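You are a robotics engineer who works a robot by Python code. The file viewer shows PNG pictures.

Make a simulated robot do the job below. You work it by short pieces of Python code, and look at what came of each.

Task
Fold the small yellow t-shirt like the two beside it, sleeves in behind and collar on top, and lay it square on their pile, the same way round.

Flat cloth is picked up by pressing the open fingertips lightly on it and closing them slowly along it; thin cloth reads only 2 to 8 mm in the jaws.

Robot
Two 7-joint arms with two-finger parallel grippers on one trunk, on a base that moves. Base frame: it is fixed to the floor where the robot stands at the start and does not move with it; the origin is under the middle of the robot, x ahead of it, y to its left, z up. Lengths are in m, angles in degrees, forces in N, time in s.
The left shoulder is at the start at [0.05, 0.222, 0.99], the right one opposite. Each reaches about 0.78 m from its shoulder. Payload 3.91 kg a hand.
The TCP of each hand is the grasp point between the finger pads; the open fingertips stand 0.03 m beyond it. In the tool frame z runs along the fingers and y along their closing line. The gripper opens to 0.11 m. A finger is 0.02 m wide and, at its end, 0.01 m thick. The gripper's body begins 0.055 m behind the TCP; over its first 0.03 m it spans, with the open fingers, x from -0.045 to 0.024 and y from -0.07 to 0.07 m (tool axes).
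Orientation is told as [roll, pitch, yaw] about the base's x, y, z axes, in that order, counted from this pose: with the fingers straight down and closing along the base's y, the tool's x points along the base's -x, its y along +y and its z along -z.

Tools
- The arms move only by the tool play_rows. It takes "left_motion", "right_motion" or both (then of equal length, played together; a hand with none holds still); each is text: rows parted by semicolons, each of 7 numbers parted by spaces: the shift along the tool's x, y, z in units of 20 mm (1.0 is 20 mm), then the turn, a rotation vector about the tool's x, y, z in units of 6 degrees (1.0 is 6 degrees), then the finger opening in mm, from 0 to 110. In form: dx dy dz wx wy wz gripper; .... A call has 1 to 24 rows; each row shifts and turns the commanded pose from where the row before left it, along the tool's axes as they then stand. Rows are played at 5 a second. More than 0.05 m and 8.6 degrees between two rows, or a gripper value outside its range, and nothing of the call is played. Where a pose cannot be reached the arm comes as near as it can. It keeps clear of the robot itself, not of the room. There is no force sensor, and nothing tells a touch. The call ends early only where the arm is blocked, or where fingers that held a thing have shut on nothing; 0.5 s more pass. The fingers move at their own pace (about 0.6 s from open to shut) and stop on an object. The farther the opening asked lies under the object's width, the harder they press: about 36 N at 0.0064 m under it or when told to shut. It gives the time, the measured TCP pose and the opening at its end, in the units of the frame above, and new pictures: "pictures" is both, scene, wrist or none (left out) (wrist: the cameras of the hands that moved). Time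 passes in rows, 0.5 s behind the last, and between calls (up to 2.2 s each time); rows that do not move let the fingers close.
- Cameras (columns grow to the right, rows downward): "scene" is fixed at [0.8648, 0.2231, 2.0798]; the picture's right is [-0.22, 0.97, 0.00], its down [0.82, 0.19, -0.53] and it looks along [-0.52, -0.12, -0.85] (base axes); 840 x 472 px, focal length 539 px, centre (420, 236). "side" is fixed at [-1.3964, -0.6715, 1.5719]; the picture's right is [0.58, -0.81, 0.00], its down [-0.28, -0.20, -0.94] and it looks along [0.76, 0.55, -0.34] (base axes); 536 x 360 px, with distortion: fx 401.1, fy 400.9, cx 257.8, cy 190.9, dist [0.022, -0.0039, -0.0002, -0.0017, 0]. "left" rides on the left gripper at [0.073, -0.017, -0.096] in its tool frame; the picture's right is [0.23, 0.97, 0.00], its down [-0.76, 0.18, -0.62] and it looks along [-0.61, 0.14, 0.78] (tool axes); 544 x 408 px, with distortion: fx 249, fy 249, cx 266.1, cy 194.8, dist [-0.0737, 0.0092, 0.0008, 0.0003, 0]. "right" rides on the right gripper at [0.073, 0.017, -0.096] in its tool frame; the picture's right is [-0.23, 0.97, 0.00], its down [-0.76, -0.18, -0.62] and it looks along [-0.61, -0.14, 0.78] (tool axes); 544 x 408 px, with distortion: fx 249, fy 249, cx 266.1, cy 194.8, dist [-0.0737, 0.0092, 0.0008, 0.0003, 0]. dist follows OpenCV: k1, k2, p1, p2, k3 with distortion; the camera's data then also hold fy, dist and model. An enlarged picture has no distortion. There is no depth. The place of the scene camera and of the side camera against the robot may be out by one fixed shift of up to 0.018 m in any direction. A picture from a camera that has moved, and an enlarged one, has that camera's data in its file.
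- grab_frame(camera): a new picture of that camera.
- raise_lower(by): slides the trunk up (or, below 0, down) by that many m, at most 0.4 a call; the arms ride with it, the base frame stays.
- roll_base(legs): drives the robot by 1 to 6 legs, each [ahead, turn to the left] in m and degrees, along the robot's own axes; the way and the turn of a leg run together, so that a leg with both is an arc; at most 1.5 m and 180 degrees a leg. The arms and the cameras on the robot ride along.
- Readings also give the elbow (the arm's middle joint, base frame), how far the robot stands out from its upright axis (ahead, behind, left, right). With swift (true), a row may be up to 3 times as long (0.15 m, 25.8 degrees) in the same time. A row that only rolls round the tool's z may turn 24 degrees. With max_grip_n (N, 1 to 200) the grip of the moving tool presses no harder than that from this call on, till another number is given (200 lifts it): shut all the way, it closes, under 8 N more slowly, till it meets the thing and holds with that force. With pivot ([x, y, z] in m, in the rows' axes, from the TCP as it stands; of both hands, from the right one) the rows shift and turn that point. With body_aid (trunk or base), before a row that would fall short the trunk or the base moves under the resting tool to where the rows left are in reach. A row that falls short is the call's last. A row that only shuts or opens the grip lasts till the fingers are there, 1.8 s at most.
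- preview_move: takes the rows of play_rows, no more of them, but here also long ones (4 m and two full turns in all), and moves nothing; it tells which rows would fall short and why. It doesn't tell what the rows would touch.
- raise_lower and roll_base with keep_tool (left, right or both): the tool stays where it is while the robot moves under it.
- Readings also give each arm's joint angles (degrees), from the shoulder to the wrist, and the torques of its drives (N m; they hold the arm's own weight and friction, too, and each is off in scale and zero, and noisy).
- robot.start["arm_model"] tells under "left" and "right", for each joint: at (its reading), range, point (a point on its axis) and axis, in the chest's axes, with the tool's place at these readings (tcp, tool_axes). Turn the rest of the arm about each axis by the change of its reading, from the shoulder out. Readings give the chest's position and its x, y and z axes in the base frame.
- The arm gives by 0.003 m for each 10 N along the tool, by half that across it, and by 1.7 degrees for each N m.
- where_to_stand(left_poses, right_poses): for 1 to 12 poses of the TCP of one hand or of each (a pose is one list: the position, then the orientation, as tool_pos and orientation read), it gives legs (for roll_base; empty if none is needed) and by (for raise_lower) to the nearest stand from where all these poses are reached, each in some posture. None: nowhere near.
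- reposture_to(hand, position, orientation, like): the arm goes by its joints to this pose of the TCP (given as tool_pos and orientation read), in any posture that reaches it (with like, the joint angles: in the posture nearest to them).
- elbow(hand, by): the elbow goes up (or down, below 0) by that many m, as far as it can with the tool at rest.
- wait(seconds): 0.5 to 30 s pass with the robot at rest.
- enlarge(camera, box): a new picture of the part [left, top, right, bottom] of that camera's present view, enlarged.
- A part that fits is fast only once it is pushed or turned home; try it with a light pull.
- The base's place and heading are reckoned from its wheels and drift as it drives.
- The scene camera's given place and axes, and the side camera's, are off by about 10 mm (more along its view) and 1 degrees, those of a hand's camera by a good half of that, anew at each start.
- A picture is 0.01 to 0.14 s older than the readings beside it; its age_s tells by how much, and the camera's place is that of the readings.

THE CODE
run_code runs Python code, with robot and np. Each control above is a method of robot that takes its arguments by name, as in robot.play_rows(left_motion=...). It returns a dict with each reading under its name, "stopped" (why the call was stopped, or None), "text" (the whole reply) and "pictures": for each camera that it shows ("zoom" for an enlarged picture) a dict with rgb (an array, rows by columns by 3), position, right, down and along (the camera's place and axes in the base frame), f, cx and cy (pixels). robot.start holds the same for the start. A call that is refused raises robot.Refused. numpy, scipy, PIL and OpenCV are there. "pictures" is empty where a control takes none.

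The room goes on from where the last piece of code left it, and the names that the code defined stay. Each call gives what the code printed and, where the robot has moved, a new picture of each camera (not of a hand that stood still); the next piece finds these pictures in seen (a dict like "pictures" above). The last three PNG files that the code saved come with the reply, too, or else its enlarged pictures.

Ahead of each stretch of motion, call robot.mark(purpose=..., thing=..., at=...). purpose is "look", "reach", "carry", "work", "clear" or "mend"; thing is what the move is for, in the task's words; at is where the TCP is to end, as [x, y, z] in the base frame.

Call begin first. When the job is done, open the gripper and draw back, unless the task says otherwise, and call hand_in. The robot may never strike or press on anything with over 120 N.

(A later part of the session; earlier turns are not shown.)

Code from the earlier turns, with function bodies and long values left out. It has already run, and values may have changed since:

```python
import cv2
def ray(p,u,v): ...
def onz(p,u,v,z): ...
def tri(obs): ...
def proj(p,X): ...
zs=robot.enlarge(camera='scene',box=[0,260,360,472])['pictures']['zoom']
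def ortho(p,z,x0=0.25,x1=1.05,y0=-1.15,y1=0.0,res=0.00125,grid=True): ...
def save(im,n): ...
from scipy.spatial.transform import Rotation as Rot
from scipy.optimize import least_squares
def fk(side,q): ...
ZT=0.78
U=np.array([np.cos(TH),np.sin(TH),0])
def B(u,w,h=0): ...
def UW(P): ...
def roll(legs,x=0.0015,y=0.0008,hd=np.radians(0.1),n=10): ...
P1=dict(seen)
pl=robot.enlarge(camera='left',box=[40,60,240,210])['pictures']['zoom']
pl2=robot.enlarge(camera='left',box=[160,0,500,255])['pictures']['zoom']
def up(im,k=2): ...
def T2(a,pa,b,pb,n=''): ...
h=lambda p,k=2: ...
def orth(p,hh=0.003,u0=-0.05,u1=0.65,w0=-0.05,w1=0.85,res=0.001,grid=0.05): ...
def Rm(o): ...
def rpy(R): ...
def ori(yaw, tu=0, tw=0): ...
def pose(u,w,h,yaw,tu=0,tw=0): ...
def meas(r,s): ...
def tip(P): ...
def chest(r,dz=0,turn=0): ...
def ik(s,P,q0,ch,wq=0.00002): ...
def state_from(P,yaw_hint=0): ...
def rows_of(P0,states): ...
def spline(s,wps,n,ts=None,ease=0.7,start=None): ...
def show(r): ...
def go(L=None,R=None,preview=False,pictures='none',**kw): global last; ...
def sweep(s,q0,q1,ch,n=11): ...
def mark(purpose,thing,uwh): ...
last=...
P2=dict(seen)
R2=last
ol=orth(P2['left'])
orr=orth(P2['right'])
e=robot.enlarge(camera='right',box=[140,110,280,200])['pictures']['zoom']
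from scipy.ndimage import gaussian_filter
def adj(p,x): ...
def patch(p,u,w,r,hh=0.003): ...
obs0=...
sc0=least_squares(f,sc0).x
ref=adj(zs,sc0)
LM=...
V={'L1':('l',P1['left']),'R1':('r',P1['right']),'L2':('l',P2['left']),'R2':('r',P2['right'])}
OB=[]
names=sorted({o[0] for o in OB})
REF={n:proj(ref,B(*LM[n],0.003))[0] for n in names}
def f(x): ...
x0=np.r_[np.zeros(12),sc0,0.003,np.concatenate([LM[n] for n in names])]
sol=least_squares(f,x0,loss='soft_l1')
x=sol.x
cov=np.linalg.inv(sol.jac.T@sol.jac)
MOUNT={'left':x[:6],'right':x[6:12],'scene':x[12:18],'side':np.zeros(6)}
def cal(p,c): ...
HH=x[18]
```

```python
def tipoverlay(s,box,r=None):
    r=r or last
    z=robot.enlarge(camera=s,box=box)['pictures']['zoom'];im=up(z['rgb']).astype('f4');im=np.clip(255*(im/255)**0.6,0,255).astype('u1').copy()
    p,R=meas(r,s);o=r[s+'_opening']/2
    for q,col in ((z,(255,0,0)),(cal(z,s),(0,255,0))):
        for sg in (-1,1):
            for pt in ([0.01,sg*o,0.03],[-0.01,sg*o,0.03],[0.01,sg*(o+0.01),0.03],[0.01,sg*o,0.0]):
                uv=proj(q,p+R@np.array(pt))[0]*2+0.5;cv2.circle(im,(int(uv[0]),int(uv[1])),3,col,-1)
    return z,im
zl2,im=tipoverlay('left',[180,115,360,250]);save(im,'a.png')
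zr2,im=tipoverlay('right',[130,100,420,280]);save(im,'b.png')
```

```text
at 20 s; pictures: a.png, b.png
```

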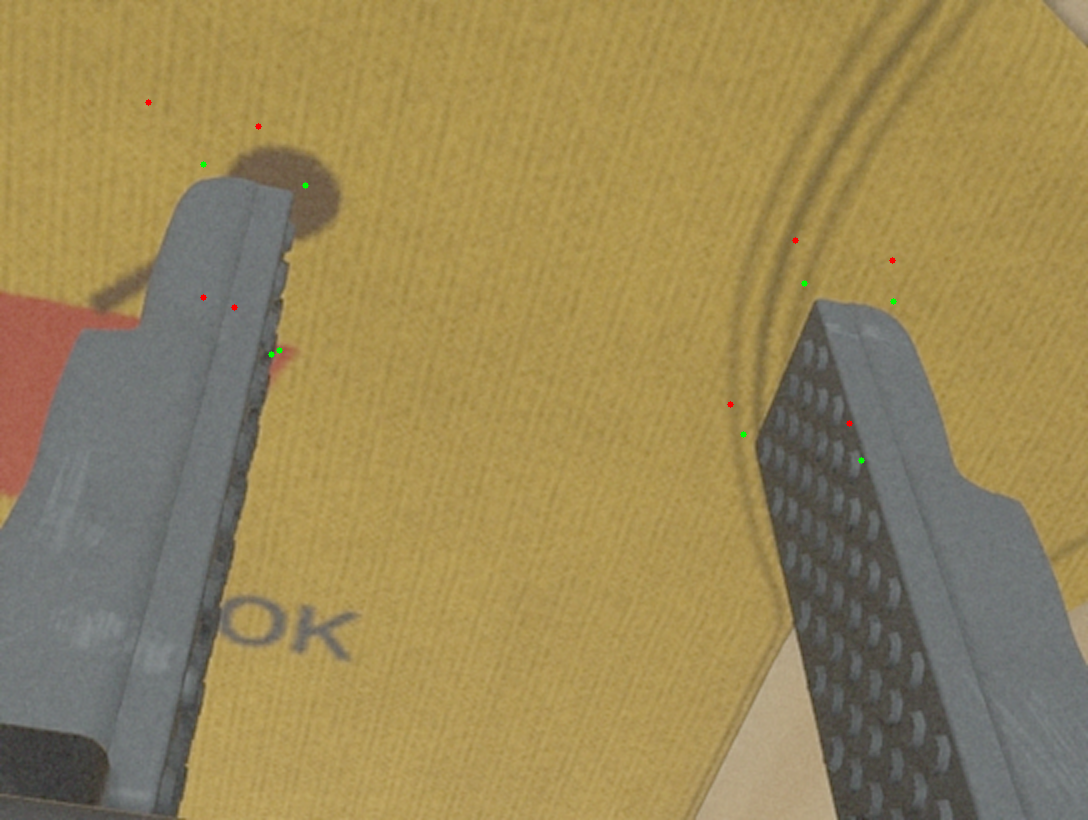

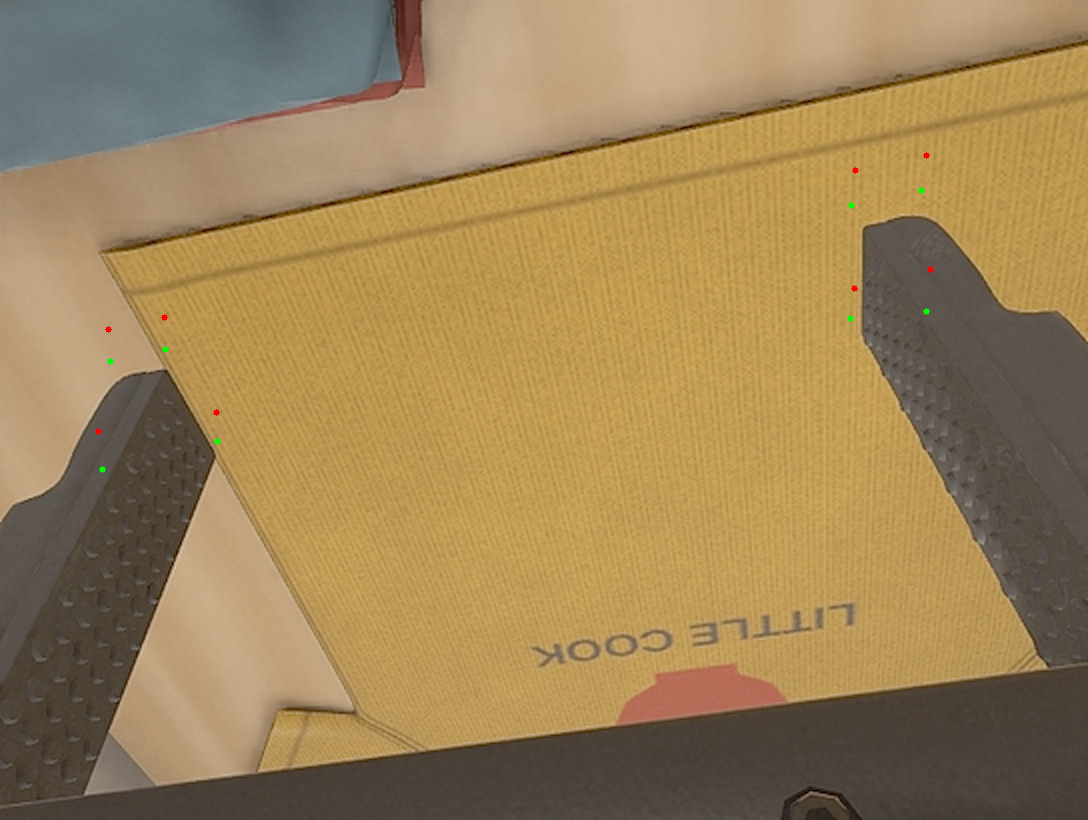

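```python
def toolpose_of_cam(p,s):
    # tool pose from the nominal camera pose
    r=R2;pc=P2[s];pt,Rt=meas(r,s)
    M0=np.stack([pc['right'],pc['down'],pc['along']],1);M=np.stack([p['right'],p['down'],p['along']],1)
    D=M@np.linalg.inv(M0);return np.array(p['position'])+D@(pt-pc['position']),D@Rt
FT=[('left',zl2,0.0521,1,-1,h((292,193))),('left',zl2,0.0521,1,1,h((818,299))),('left',zl2,0.0521,-1,1,h((755,442))),
('left',pl,0.11,1,-1,h((771,437))),('left',pl2,0.11,1,1,h((451,427),1.5)),('left',pl2,0.11,-1,1,h((422,477),1.5)),
('right',zr2,0.11,1,-1,h((163,371))),('right',zr2,0.11,-1,-1,h((214,455))),('right',zr2,0.11,1,1,h((863,228))),('right',zr2,0.11,-1,1,h((863,340)))]
def f2(x):
    g=x[-3:];r=[f(x[:-3]),g/np.array([0.001,0.001,0.0005])]
    for s,p,o,sx,sy,uv in FT:
        pt,Rt=toolpose_of_cam(p,s)
        X=pt+Rt@np.array([sx*(0.01+g[0]),sy*(o/2+g[1]),0.03+g[2]])
        r.append((proj(adj(p,x[:6] if s=='left' else x[6:12]),X)[0]-uv)/(p['f']/249*0.5))
    return np.concatenate(r)
sol=least_squares(f2,np.r_[x,0,0,0],loss='soft_l1');y=sol.x;cov=np.linalg.inv(sol.jac.T@sol.jac)
print(y[:6].round(4),y[6:12].round(4),y[12:18].round(4),'h',y[18].round(4),'+-',np.sqrt(cov[18,18]).round(4),y[-3:].round(4),f2(y)[-20:].round(1))
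MOUNT.update(left=y[:6],right=y[6:12],scene=y[12:18]);HH=y[18]
for i,n in enumerate(names): print(n,y[19+2*i:21+2*i].round(4))
save(np.hstack([orth(cal(P2['left'],'left'),HH,w1=0.2),orth(cal(P2['right'],'right'),HH,w0=0.2,w1=0.65)]),'a.png')
save(orth(cal(P1['left'],'left'),HH+0.033,w0=0.4,u0=0.25,res=0.0005),'b.png')
```

```text
[-0.0054 -0.0047 -0.006  -0.0008  0.0149  0.0092] [-0.0011 -0.009   0.0006 -0.0049  0.0044  0.0046] [-0.0097  0.0339 -0.0136 -0.0079 -0.0128  0.0095] h -0.0001 +- 0.0011 [-0.0004  0.0006 -0.    ] [ 0.6  0.1 -0.2 -0.3  0.2  1.3 -0.3  0.9 -0.3 -1.7 -0.  -0.5 -0.1  0.5
 -0.3  2.2  0.3 -0.5 -0.5 -2.5]
E [0.2961 0.2377]
K [0.3666 0.239 ]
L [0.2458 0.2369]
armF [0.4688 0.2138]
armN [0.1421 0.2051]
hemN [0.1388 0.465 ]
neckF [0.3652 0.0364]
neckLow [0.3065 0.0978]
neckN [0.249  0.0351]
potA [0.2664 0.1682]
potC [0.2913 0.2088]
shN [0.1719 0.0677]
spoon [0.3486 0.1329]
at 20 s; pictures: a.png, b.png
```

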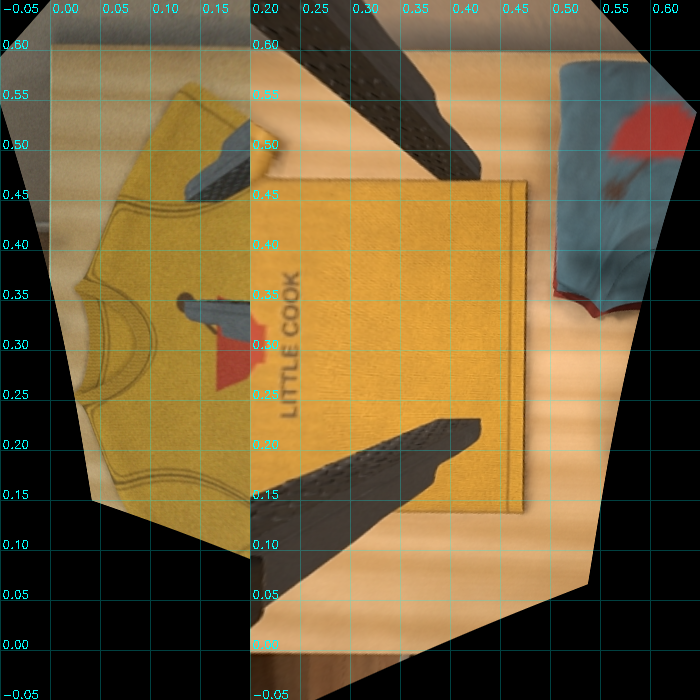

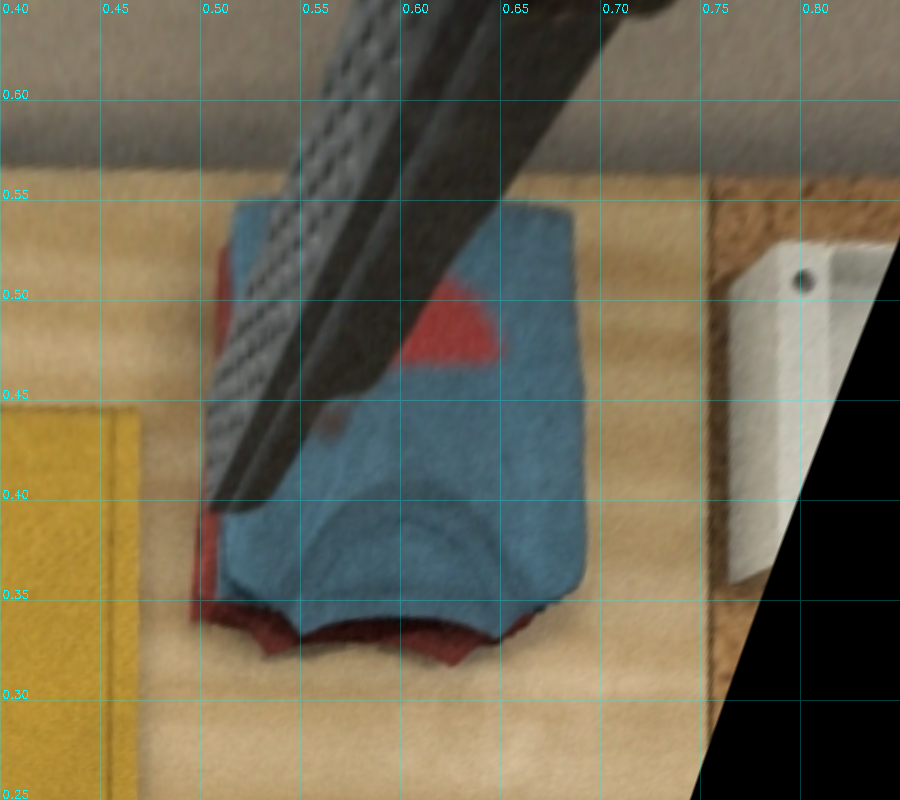

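```python
mark('reach','yellow t-shirt',(0.396,0.265,-0.004))
Lp=spline('left',[(0.396,0.073,0.03,-90,0,0,52),(0.396,0.073,-0.004,-90,0,0,52)],14,ts=[0.62,1])
Rp=spline('right',[(0.395,0.458,0.035,90,0,0,52),(0.395,0.458,-0.004,90,0,0,52)],14,ts=[0.62,1])
r=go(Lp,Rp)
a_=robot.enlarge(camera='left',box=[160,90,400,270])['pictures']['zoom'];b_=robot.enlarge(camera='right',box=[150,90,390,270])['pictures']['zoom']
def br(im,g=0.75): return np.clip(255*(im/255.)**g,0,255).astype('u1')
save(br(np.hstack([up(a_['rgb'],1.5),up(b_['rgb'],1.5)])),'a.png')
```

```text
left tip [0.3959 0.073  0.0021] cmd [0.396, 0.073, -0.004, -90.0, 0.0, 0.0, 52.0] open 0.0521 
    q [104.2, 28.0, -124.2, 47.9, -61.8, 79.0, 103.4] tq [9.9, -2.47, 2.0, -2.0, 0.11, -0.11, 0.08] elbow [0.12 0.02 0.27]
right tip [0.395  0.4575 0.0025] cmd [0.395, 0.458, -0.004, 90.0, 0.0, 0.0, 52.0] open 0.0521 
    q [94.5, 5.8, -99.5, 41.0, -80.5, 87.5, 124.5] tq [11.33, -0.26, 1.23, -0.82, -0.05, -0.03, -0.02] elbow [0.15 0.6  0.23]
stopped None chest [-0.2013  0.3704  0.2108] t 22.9
at 23 s; pictures: scene, right, left, side, a.png
```

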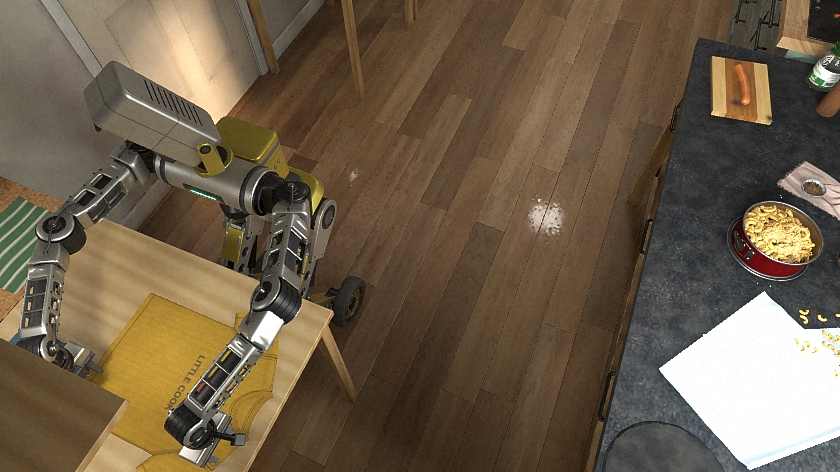

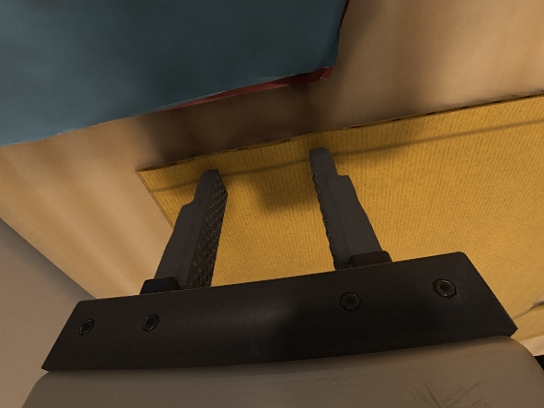

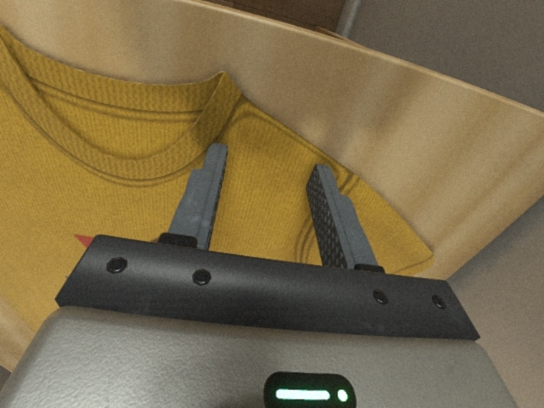

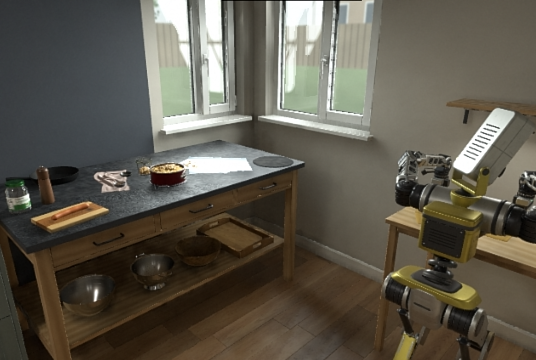

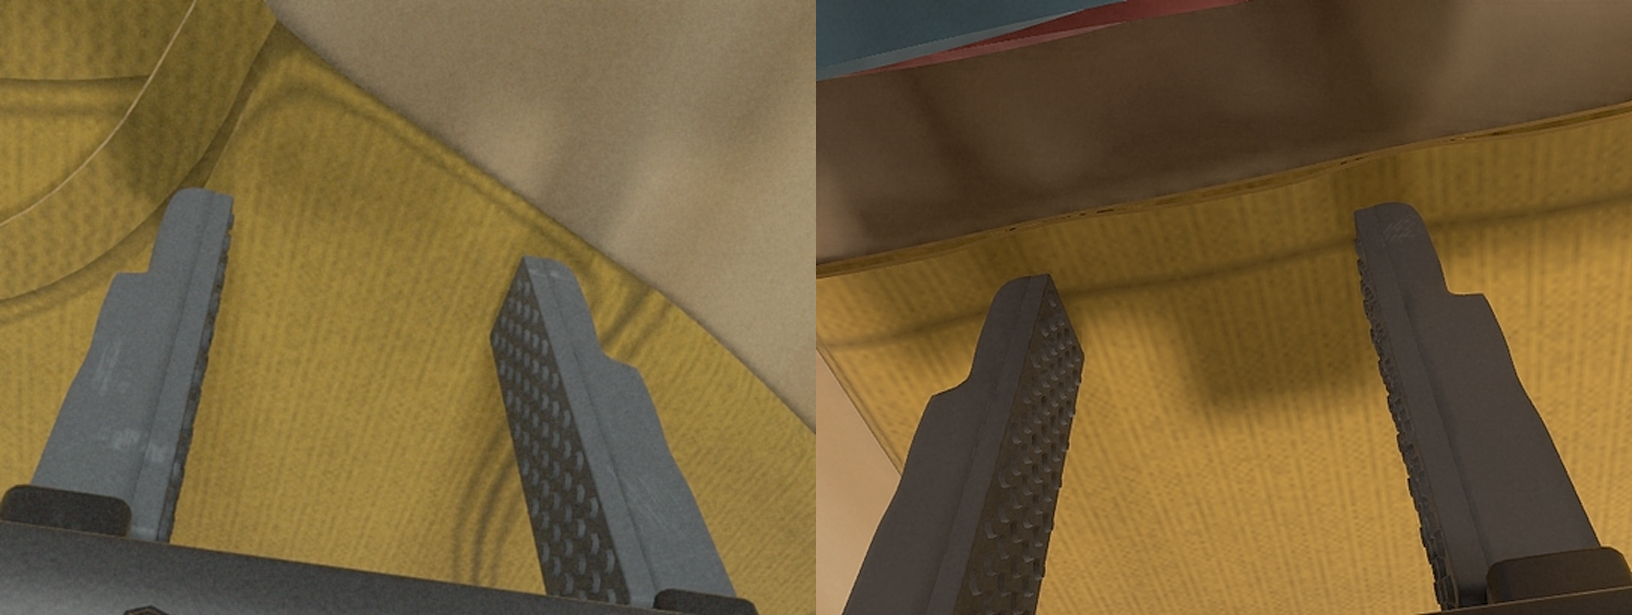

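```python
def wz(n='a.png',bl=(160,90,400,270),brx=(150,90,390,270)):
    a_=robot.enlarge(camera='left',box=list(bl))['pictures']['zoom'];b_=robot.enlarge(camera='right',box=list(brx))['pictures']['zoom']
    A=up(a_['rgb'],1.5);Bb=up(b_['rgb'],1.5);m=min(len(A),len(Bb));save(br(np.hstack([A[:m],Bb[:m]])),n);return a_,b_
mark('reach','yellow t-shirt',(0.396,0.265,-0.003))
gs=[47,42,37,32,27,22,17,12,6,0,0]
Lp=[[0.396,0.073,-0.003,-90,0,0,g] for g in gs];Rp=[[0.395,0.458,-0.003,90,0,0,g] for g in gs]
r=go(Lp,Rp);wz()
```

```text
left tip [0.3958 0.0732 0.0022] cmd [0.396, 0.073, -0.003, -90.0, 0.0, 0.0, 0.0] open 0.0053 
    q [104.3, 28.1, -124.2, 48.2, -61.9, 78.9, 103.7] tq [11.29, -1.53, 2.04, -2.23, -0.16, -0.02, 0.08] elbow [0.12 0.02 0.27]
right tip [0.395  0.4577 0.0027] cmd [0.395, 0.458, -0.003, 90.0, 0.0, 0.0, 0.0] open 0.0063 
    q [94.5, 6.2, -99.4, 41.6, -80.5, 87.2, 124.8] tq [13.34, 0.14, 1.58, -0.61, 0.05, 0.05, 0.0] elbow [0.15 0.61 0.23]
stopped None chest [-0.2012  0.3705  0.2104] t 30.7
at 31 s; pictures: scene, right, left, side, a.png
```

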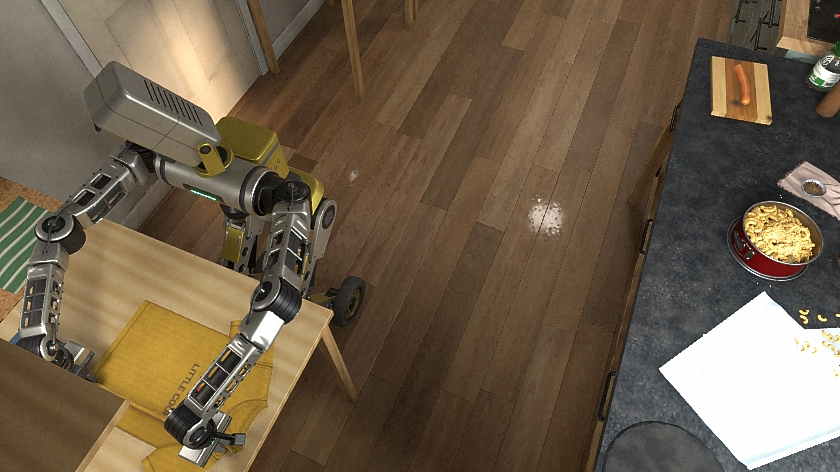

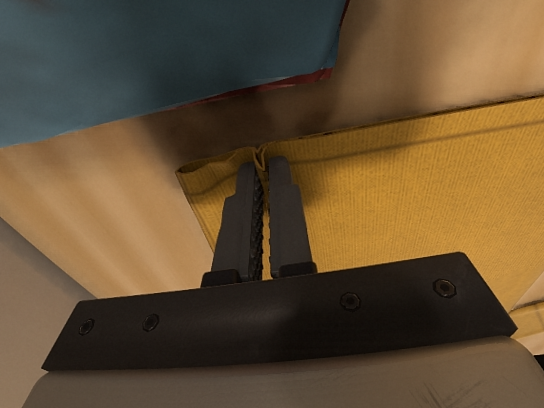

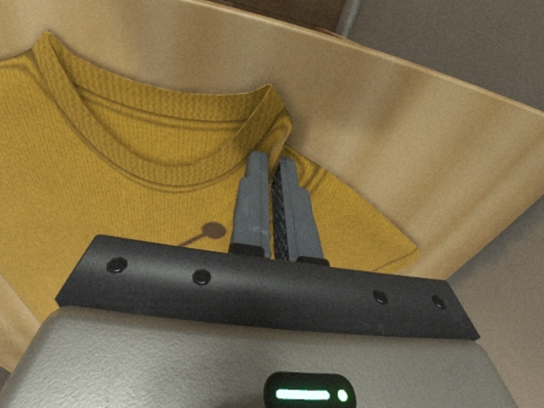

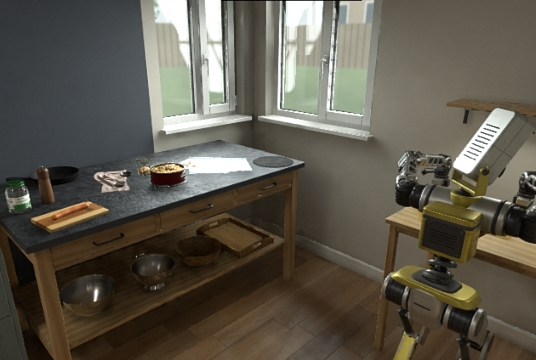

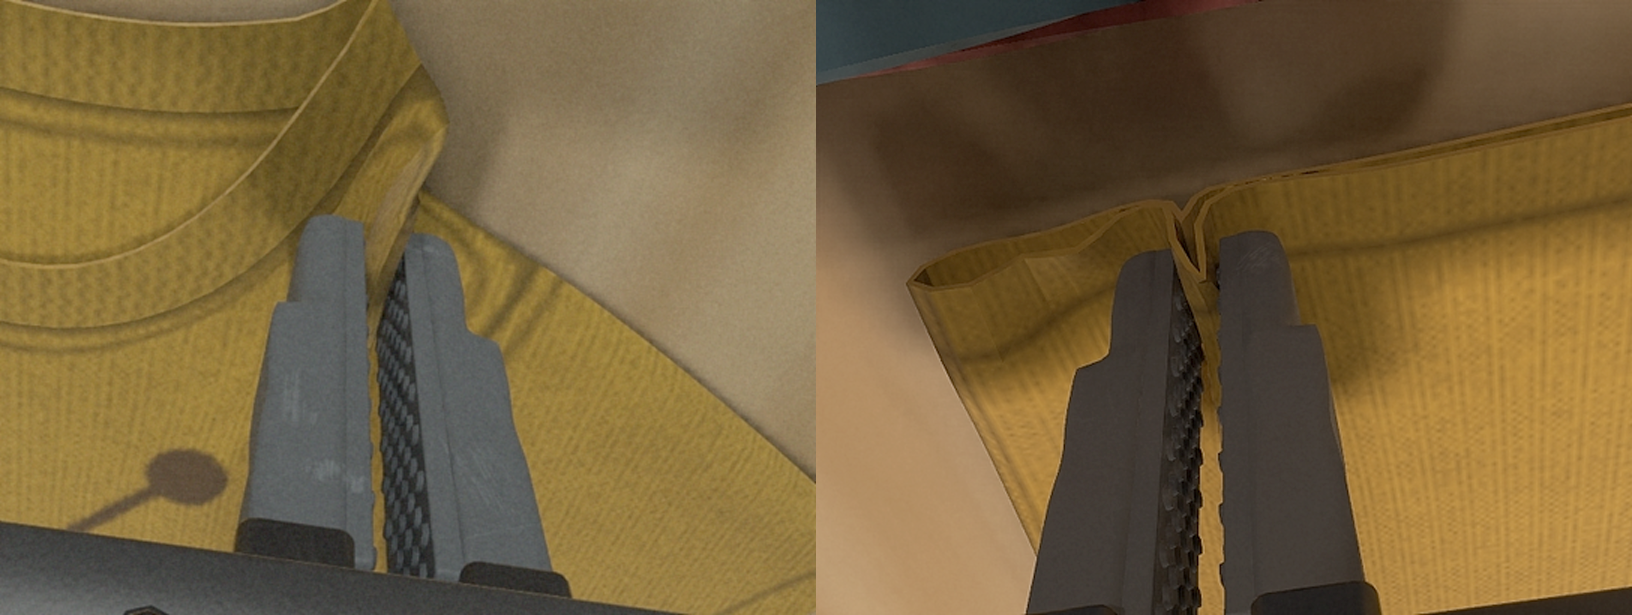

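```python
def pair(wp,wl=0.072,wr=0.459,g=0):
    return [(u,wl,hh,-90,t,0,g) for u,hh,t in wp],[(u,wr,hh,90,t,0,g) for u,hh,t in wp]
allp=[(0.40,0.05,5),(0.41,0.15,35),(0.44,0.26,62),(0.49,0.335,76),(0.42,0.26,62),(0.34,0.18,48),(0.26,0.10,36),(0.21,0.05,30),(0.17,0.012,25),(0.15,0.08,15)]
a1,a2=pair(allp)
r=go(spline('left',a1,24,ease=0),spline('right',a2,24,ease=0),preview=True)
```

```text
left 24 max step 0.05 14.1
right 24 max step 0.05 14.1
right hand would fall short: row 21, 22, 23, 24 (row 21: joint 6, 7 at its end (1 is at the shoulder); short by 0.011 m and 1.0 degrees; another posture of the arm reaches the last pose; with body_aid the robot looks for a place from which the rows are in reach)
at 31 s; pictures: scene, side
```

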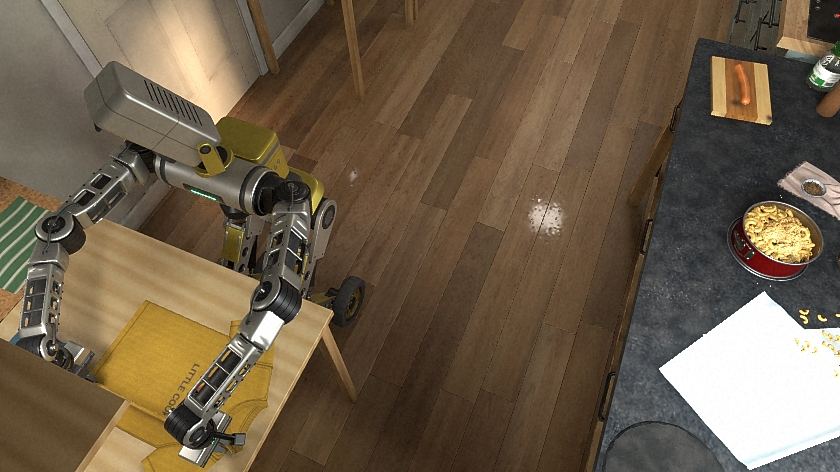

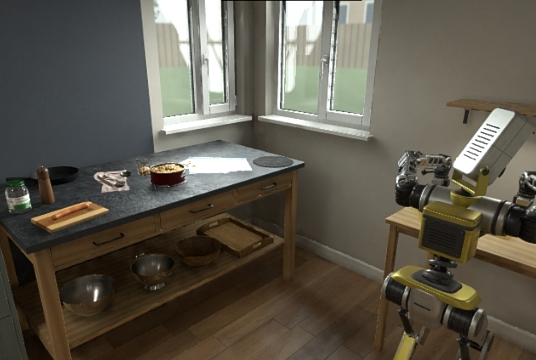

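```python
def lay(tend,yw,tw):
    allp=[(0.40,0.05,5),(0.41,0.15,35),(0.44,0.26,62),(0.49,0.335,76),(0.42,0.26,60),(0.34,0.18,45),(0.26,0.10,(45+tend)/2),(0.21,0.05,tend+4),(0.17,0.012,tend),(0.15,0.08,tend-10)]
    a1,a2=pair(allp);k=[0,0,0,0,0,0.2,0.6,0.9,1,1]
    a2=[(p[0],p[1],p[2],90+yw*kk,p[4],tw*kk,0) for p,kk in zip(a2,k)]
    return a1,a2
for v in [(12,0,0),(20,8,0),(20,0,-10),(20,8,-10),(25,10,-12),(15,5,-5)]:
    a1,a2=lay(*v);print(v);r=go(spline('left',a1,24,ease=0),spline('right',a2,24,ease=0),preview=True)
```

```text
(12, 0, 0)
left 24 max step 0.05 14.1
right 24 max step 0.05 14.1
right hand would fall short: row 23, 24 (row 23: joint 6, 7 at its end (1 is at the shoulder); short by 0.026 m and 4.0 degrees; another posture of the arm reaches the last pose; with body_aid the robot looks for a place from which the rows are in reach)
(20, 8, 0)
left 24 max step 0.05 14.1
right 24 max step 0.05 14.1
every row is in reach
(20, 0, -10)
left 24 max step 0.05 14.1
right 24 max step 0.05 14.1
right hand would fall short: row 24 (row 24: joint 6, 7 at its end (1 is at the shoulder); short by 0.029 m and 3.0 degrees; another posture of the arm reaches the last pose; with body_aid the robot looks for a place from which the rows are in reach)
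(20, 8, -10)
left 24 max step 0.05 14.1
right 24 max step 0.05 14.1
every row is in reach
(25, 10, -12)
left 24 max step 0.05 14.1
right 24 max step 0.05 14.1
every row is in reach
(15, 5, -5)
left 24 max step 0.05 14.1
right 24 max step 0.05 14.1
every row is in reach
at 31 s; pictures: scene, side
```

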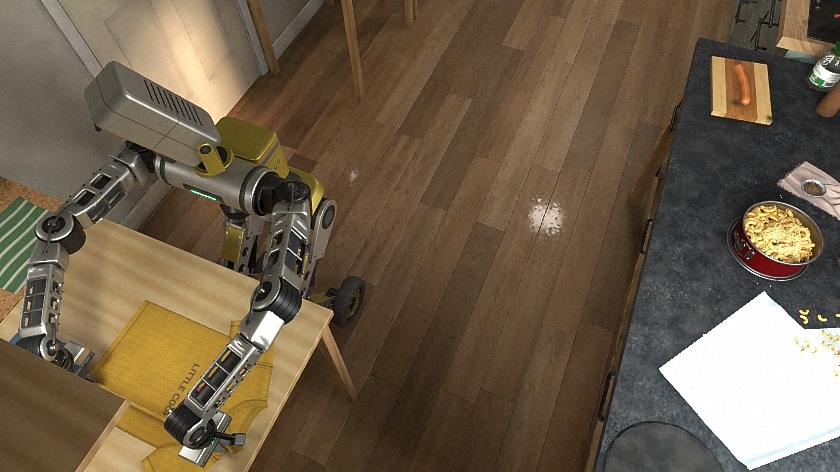

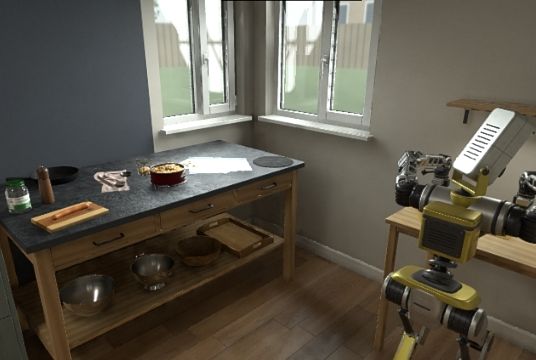

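```python
mark('work','yellow t-shirt',(0.44,0.265,0.28))
a1,a2=pair([(0.398,0.06,6),(0.41,0.17,38),(0.44,0.28,66)])
r=go(spline('left',a1,18,ts=[0.25,0.62,1]),spline('right',a2,18,ts=[0.25,0.62,1]))
z=robot.enlarge(camera='scene',box=[0,260,360,472])
z=robot.enlarge(camera='side',box=[376,80,536,260])
```

```text
left tip [0.4402 0.072  0.2796] cmd [0.44, 0.072, 0.28, -90.0, 66.0, 0.0, 0.0] open 0.0036 
    q [135.0, 53.1, -121.8, 94.6, -113.1, 44.1, 145.2] tq [10.74, -4.53, 6.01, -3.32, -0.79, -0.58, 0.14] elbow [-0.01 -0.08  0.34]
right tip [0.4401 0.4585 0.2797] cmd [0.44, 0.459, 0.28, 90.0, 66.0, 0.0, 0.0] open 0.0032 
    q [121.7, 25.6, -102.9, 90.4, -124.3, 65.0, 166.0] tq [17.23, 0.27, 4.98, -3.44, -0.7, -0.02, 0.06] elbow [0.09 0.7  0.35]
stopped None chest [-0.1999  0.3703  0.2101] t 34.8
at 35 s; pictures: scene, right, left, side, 066_zoom.png, 067_zoom.png
```

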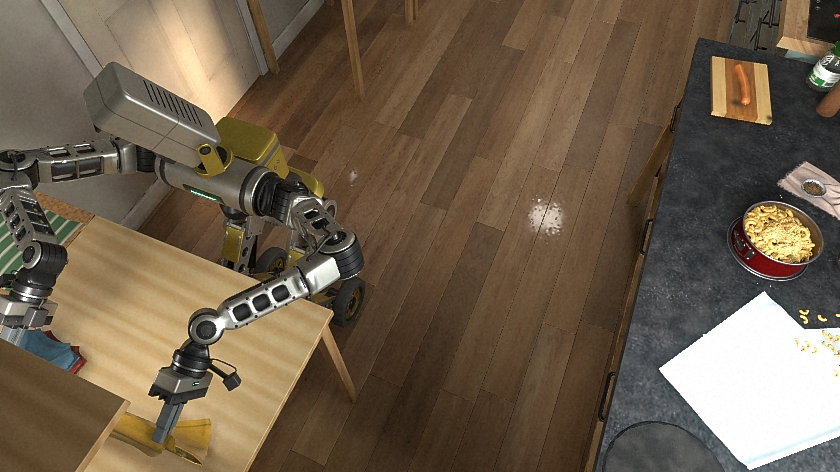

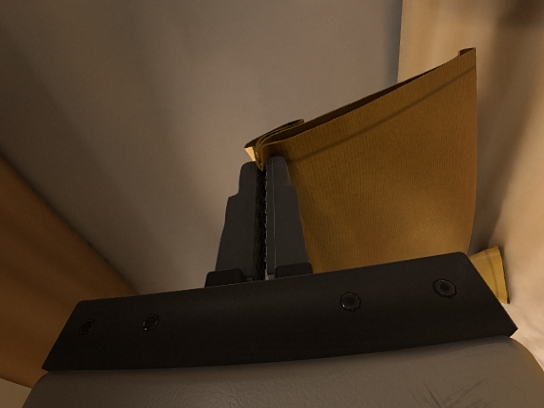

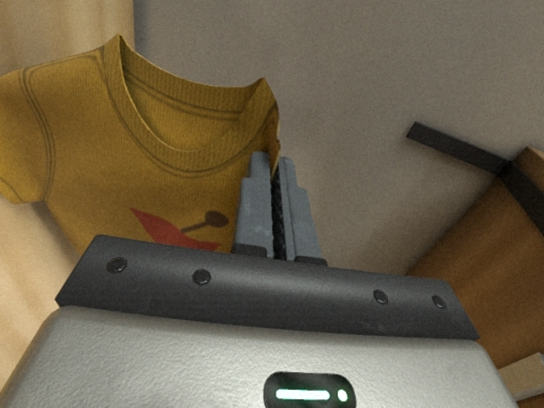

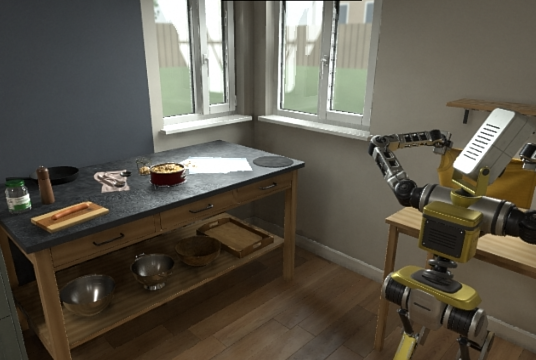

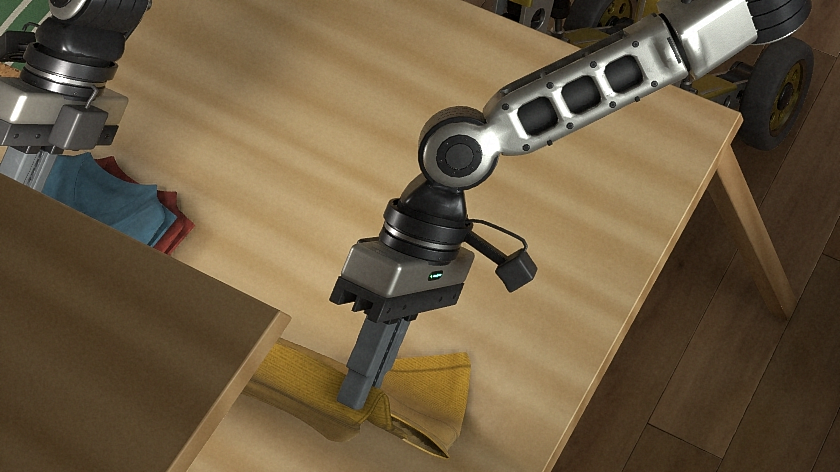

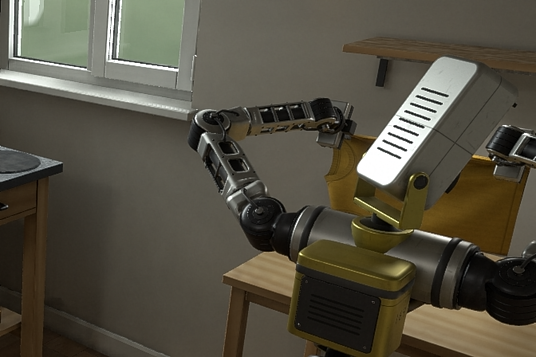

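```python
P3=dict(seen)
def onu(p,uv,u):
    o,d=ray(p,*uv);t=(u-UW(o)[0])/(d@U);return UW(o+t*d)
def onh(p,uv,hh): return UW(onz(p,uv[0],uv[1],ZT+hh))
cl=cal(P3['left'],'left');cr=cal(P3['right'],'right')
for u in (0.61,0.64,0.67): print(u,onu(cl,(411,128),u).round(3),onu(cl,(527,147),u).round(3),onu(cl,(405,277),u).round(3),onu(cr,(0,153),u).round(3),onu(cr,(130,287),u).round(3))
print('shelf corner top', [onh(cal(zs,'scene'),(291,316),hh).round(3) for hh in (0.47,0.5)])
zz=robot.enlarge(camera='scene',box=[0,260,360,472])['pictures']['zoom']
print('sleeve',onh(cal(zz,'scene'),(470,352),0.003).round(3),onh(cal(zz,'scene'),(385,358),0.003).round(3),onh(cr,(498,247),0.003).round(3),onh(cr,(508,303),0.003).round(3),'hem corner',onu(cr,(475,48),0.44).round(3))
```

```text
0.61 [0.61  0.059 0.375] [0.61  0.034 0.481] [0.61  0.255 0.483] [0.61  0.492 0.479] [0.61  0.26  0.482]
0.64 [0.64  0.066 0.381] [0.64  0.038 0.499] [0.64  0.282 0.5  ] [0.64  0.487 0.497] [0.64  0.23  0.499]
0.67 [0.67  0.073 0.388] [0.67  0.042 0.516] [0.67  0.309 0.518] [0.67  0.483 0.514] [0.67  0.201 0.517]
shelf corner top [array([0.41 , 0.047, 0.47 ]), array([0.411, 0.029, 0.5  ])]
sleeve [0.353 0.132 0.003] [0.392 0.211 0.003] [0.403 0.22  0.003] [0.358 0.136 0.003] hem corner [0.44  0.484 0.108]
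at 36 s; pictures: 069_zoom.png
```

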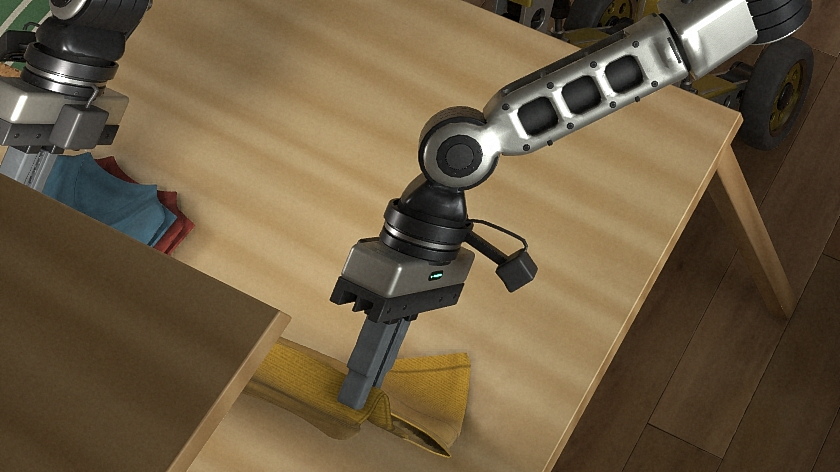

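```python
mark('work','yellow t-shirt',(0.485,0.265,0.36))
a1,a2=pair([(0.485,0.36,82)]);a2=[(0.485,0.459,0.36,94,82,0,0)]
Lp,Rp=spline('left',a1,8),spline('right',a2,8)
r=go(Lp,Rp,preview=True)
if 'every row' in r['text']:
    r=go(Lp,Rp)
    zz=robot.enlarge(camera='scene',box=[60,360,260,472])['pictures']['zoom']
```

```text
left 8 max step 0.014 2.7
right 8 max step 0.014 2.7
every row is in reach
left tip [0.4856 0.0719 0.3599] cmd [0.485, 0.072, 0.36, -90.0, 82.0, 0.0, 0.0] open 0.0036 
    q [128.8, 49.0, -113.5, 84.4, -128.8, 36.4, 152.1] tq [11.81, -3.69, 6.54, -2.94, -0.76, -0.41, 0.11] elbow [ 0.02 -0.06  0.34]
right tip [0.4852 0.4589 0.3595] cmd [0.485, 0.459, 0.36, 94.0, 82.0, 0.0, 0.0] open 0.0032 
    q [122.6, 21.8, -104.1, 80.1, -137.5, 56.6, 165.2] tq [17.26, 1.31, 4.7, -3.66, -0.74, 0.0, 0.02] elbow [0.09 0.69 0.36]
stopped None chest [-0.1999  0.3703  0.2105] t 37.7
at 38 s; pictures: scene, right, left, side, 072_zoom.png
```

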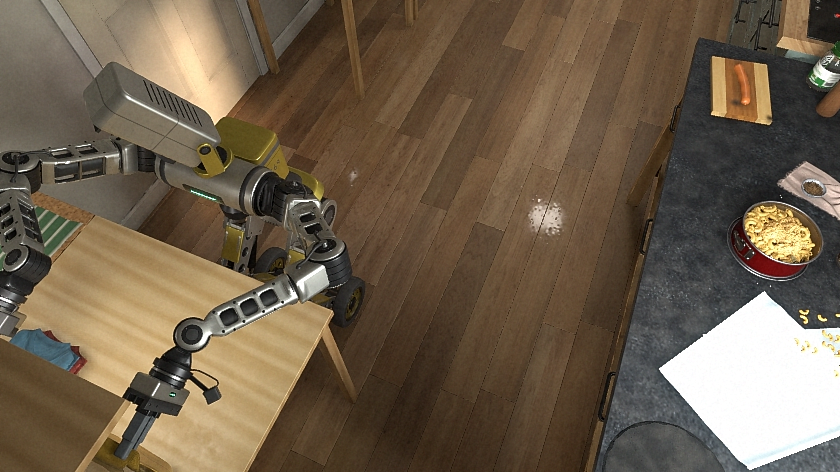

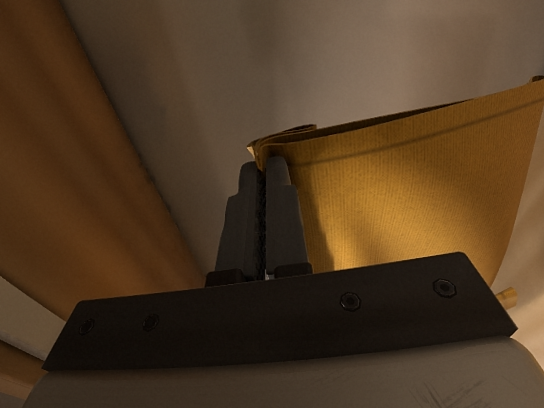

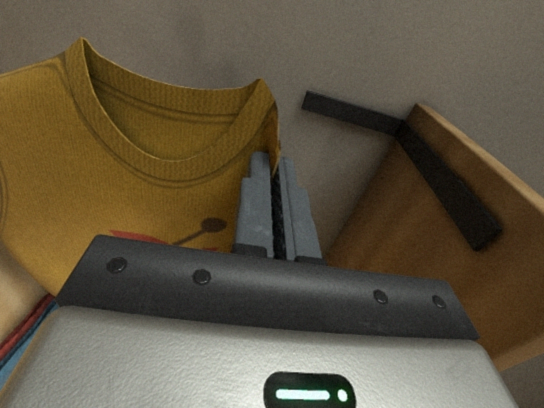

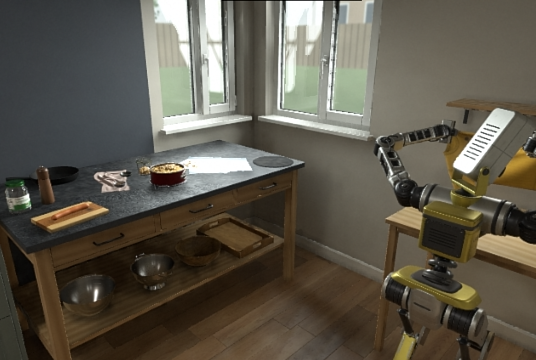

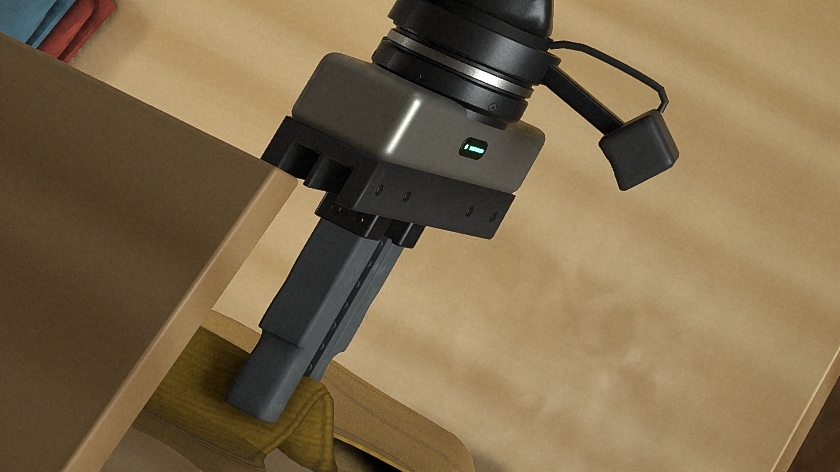

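```python
wp=[(0.472,0.33,77),(0.41,0.265,62),(0.33,0.183,46),(0.25,0.098,33),(0.20,0.046,25),(0.168,0.014,22)]
a1,a2=pair(wp);k=[0.4,0.4,0.45,0.7,0.9,1]
a2=[(p[0],p[1],p[2],90+9*kk,p[4],-10*max(0,(kk-0.4)/0.6),0) for p,kk in zip(a2,k)]
ts=np.cumsum([0.04,0.09,0.115,0.117,0.072,0.045])
Lp,Rp=spline('left',a1,24,ts=ts,ease=0.5),spline('right',a2,24,ts=ts,ease=0.5)
r=go(Lp,Rp,preview=True)
if 'every row' in r['text']:
    mark('work','yellow t-shirt',(0.168,0.265,0.014))
    r=go(Lp,Rp)
    zz=robot.enlarge(camera='scene',box=[0,260,360,472])['pictures']['zoom']
```

```text
left 24 max step 0.023 3.7
right 24 max step 0.023 3.7
every row is in reach
left tip [0.1682 0.0719 0.014 ] cmd [0.168, 0.072, 0.014, -90.0, 22.0, 0.0, 0.0] open 0.0034 
    q [124.5, 84.2, -124.0, 138.1, -105.7, 74.7, 145.8] tq [5.66, -5.87, 4.66, -1.24, -0.32, -0.12, 0.15] elbow [-0.1  -0.15  0.23]
right tip [0.1686 0.4594 0.0144] cmd [0.168, 0.459, 0.014, 99.0, 22.0, -10.0, 0.0] open 0.003 
    q [82.1, 43.4, -80.9, 136.3, -113.7, 87.3, 172.5] tq [12.24, 0.4, 3.99, -0.22, -0.13, -0.07, -0.05] elbow [0.08 0.78 0.18]
stopped None chest [-0.2     0.3703  0.2106] t 43.5
at 44 s; pictures: scene, right, left, side, 076_zoom.png
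```

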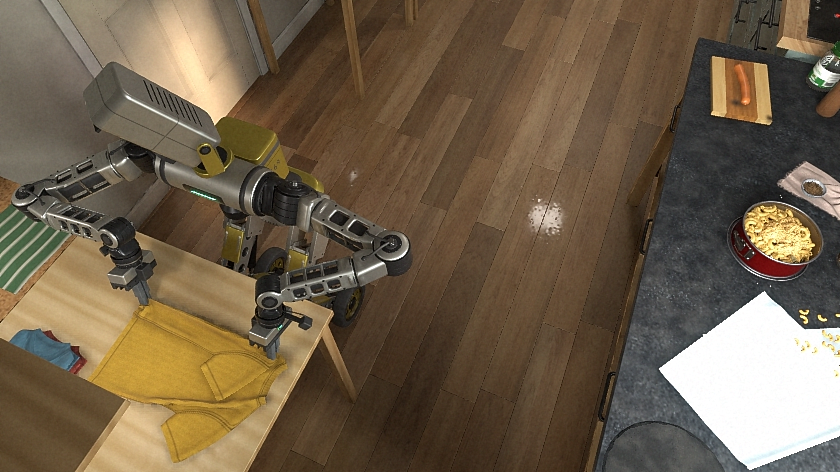

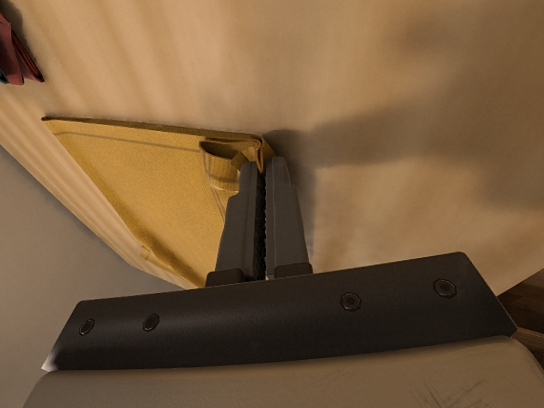

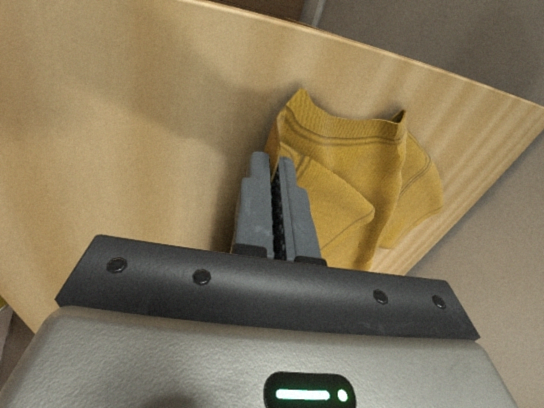

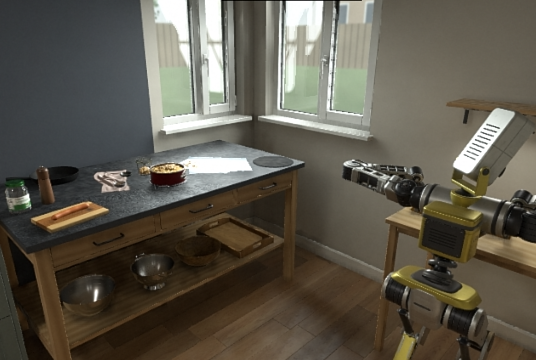

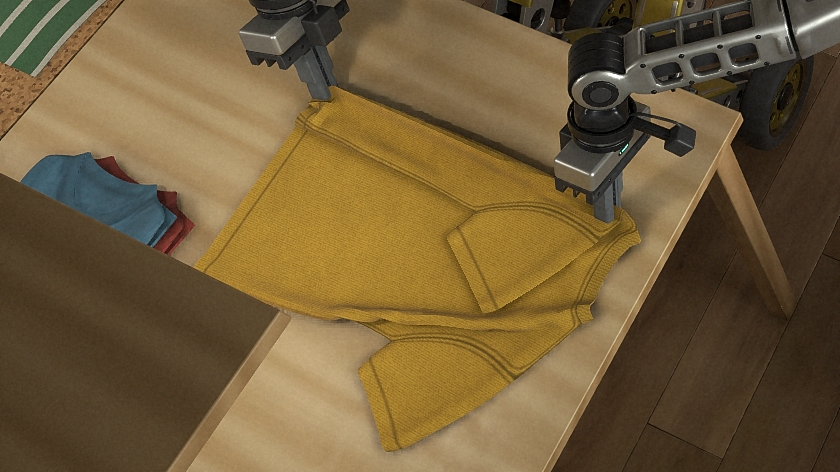

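```python
def top(n='a.png',hh=0.005,box=(60,280,320,472),**kw):
    z=cal(robot.enlarge(camera='scene',box=list(box))['pictures']['zoom'],'scene')
    k=dict(u0=0.05,u1=0.55,w0=-0.02,w1=0.56,res=0.0006);k.update(kw)
    save(orth(z,hh,**k),n);return z
z=top();wz('b.png',bl=(240,70,470,290),brx=(20,80,290,290))
```

```text
at 44 s; pictures: a.png, b.png
```

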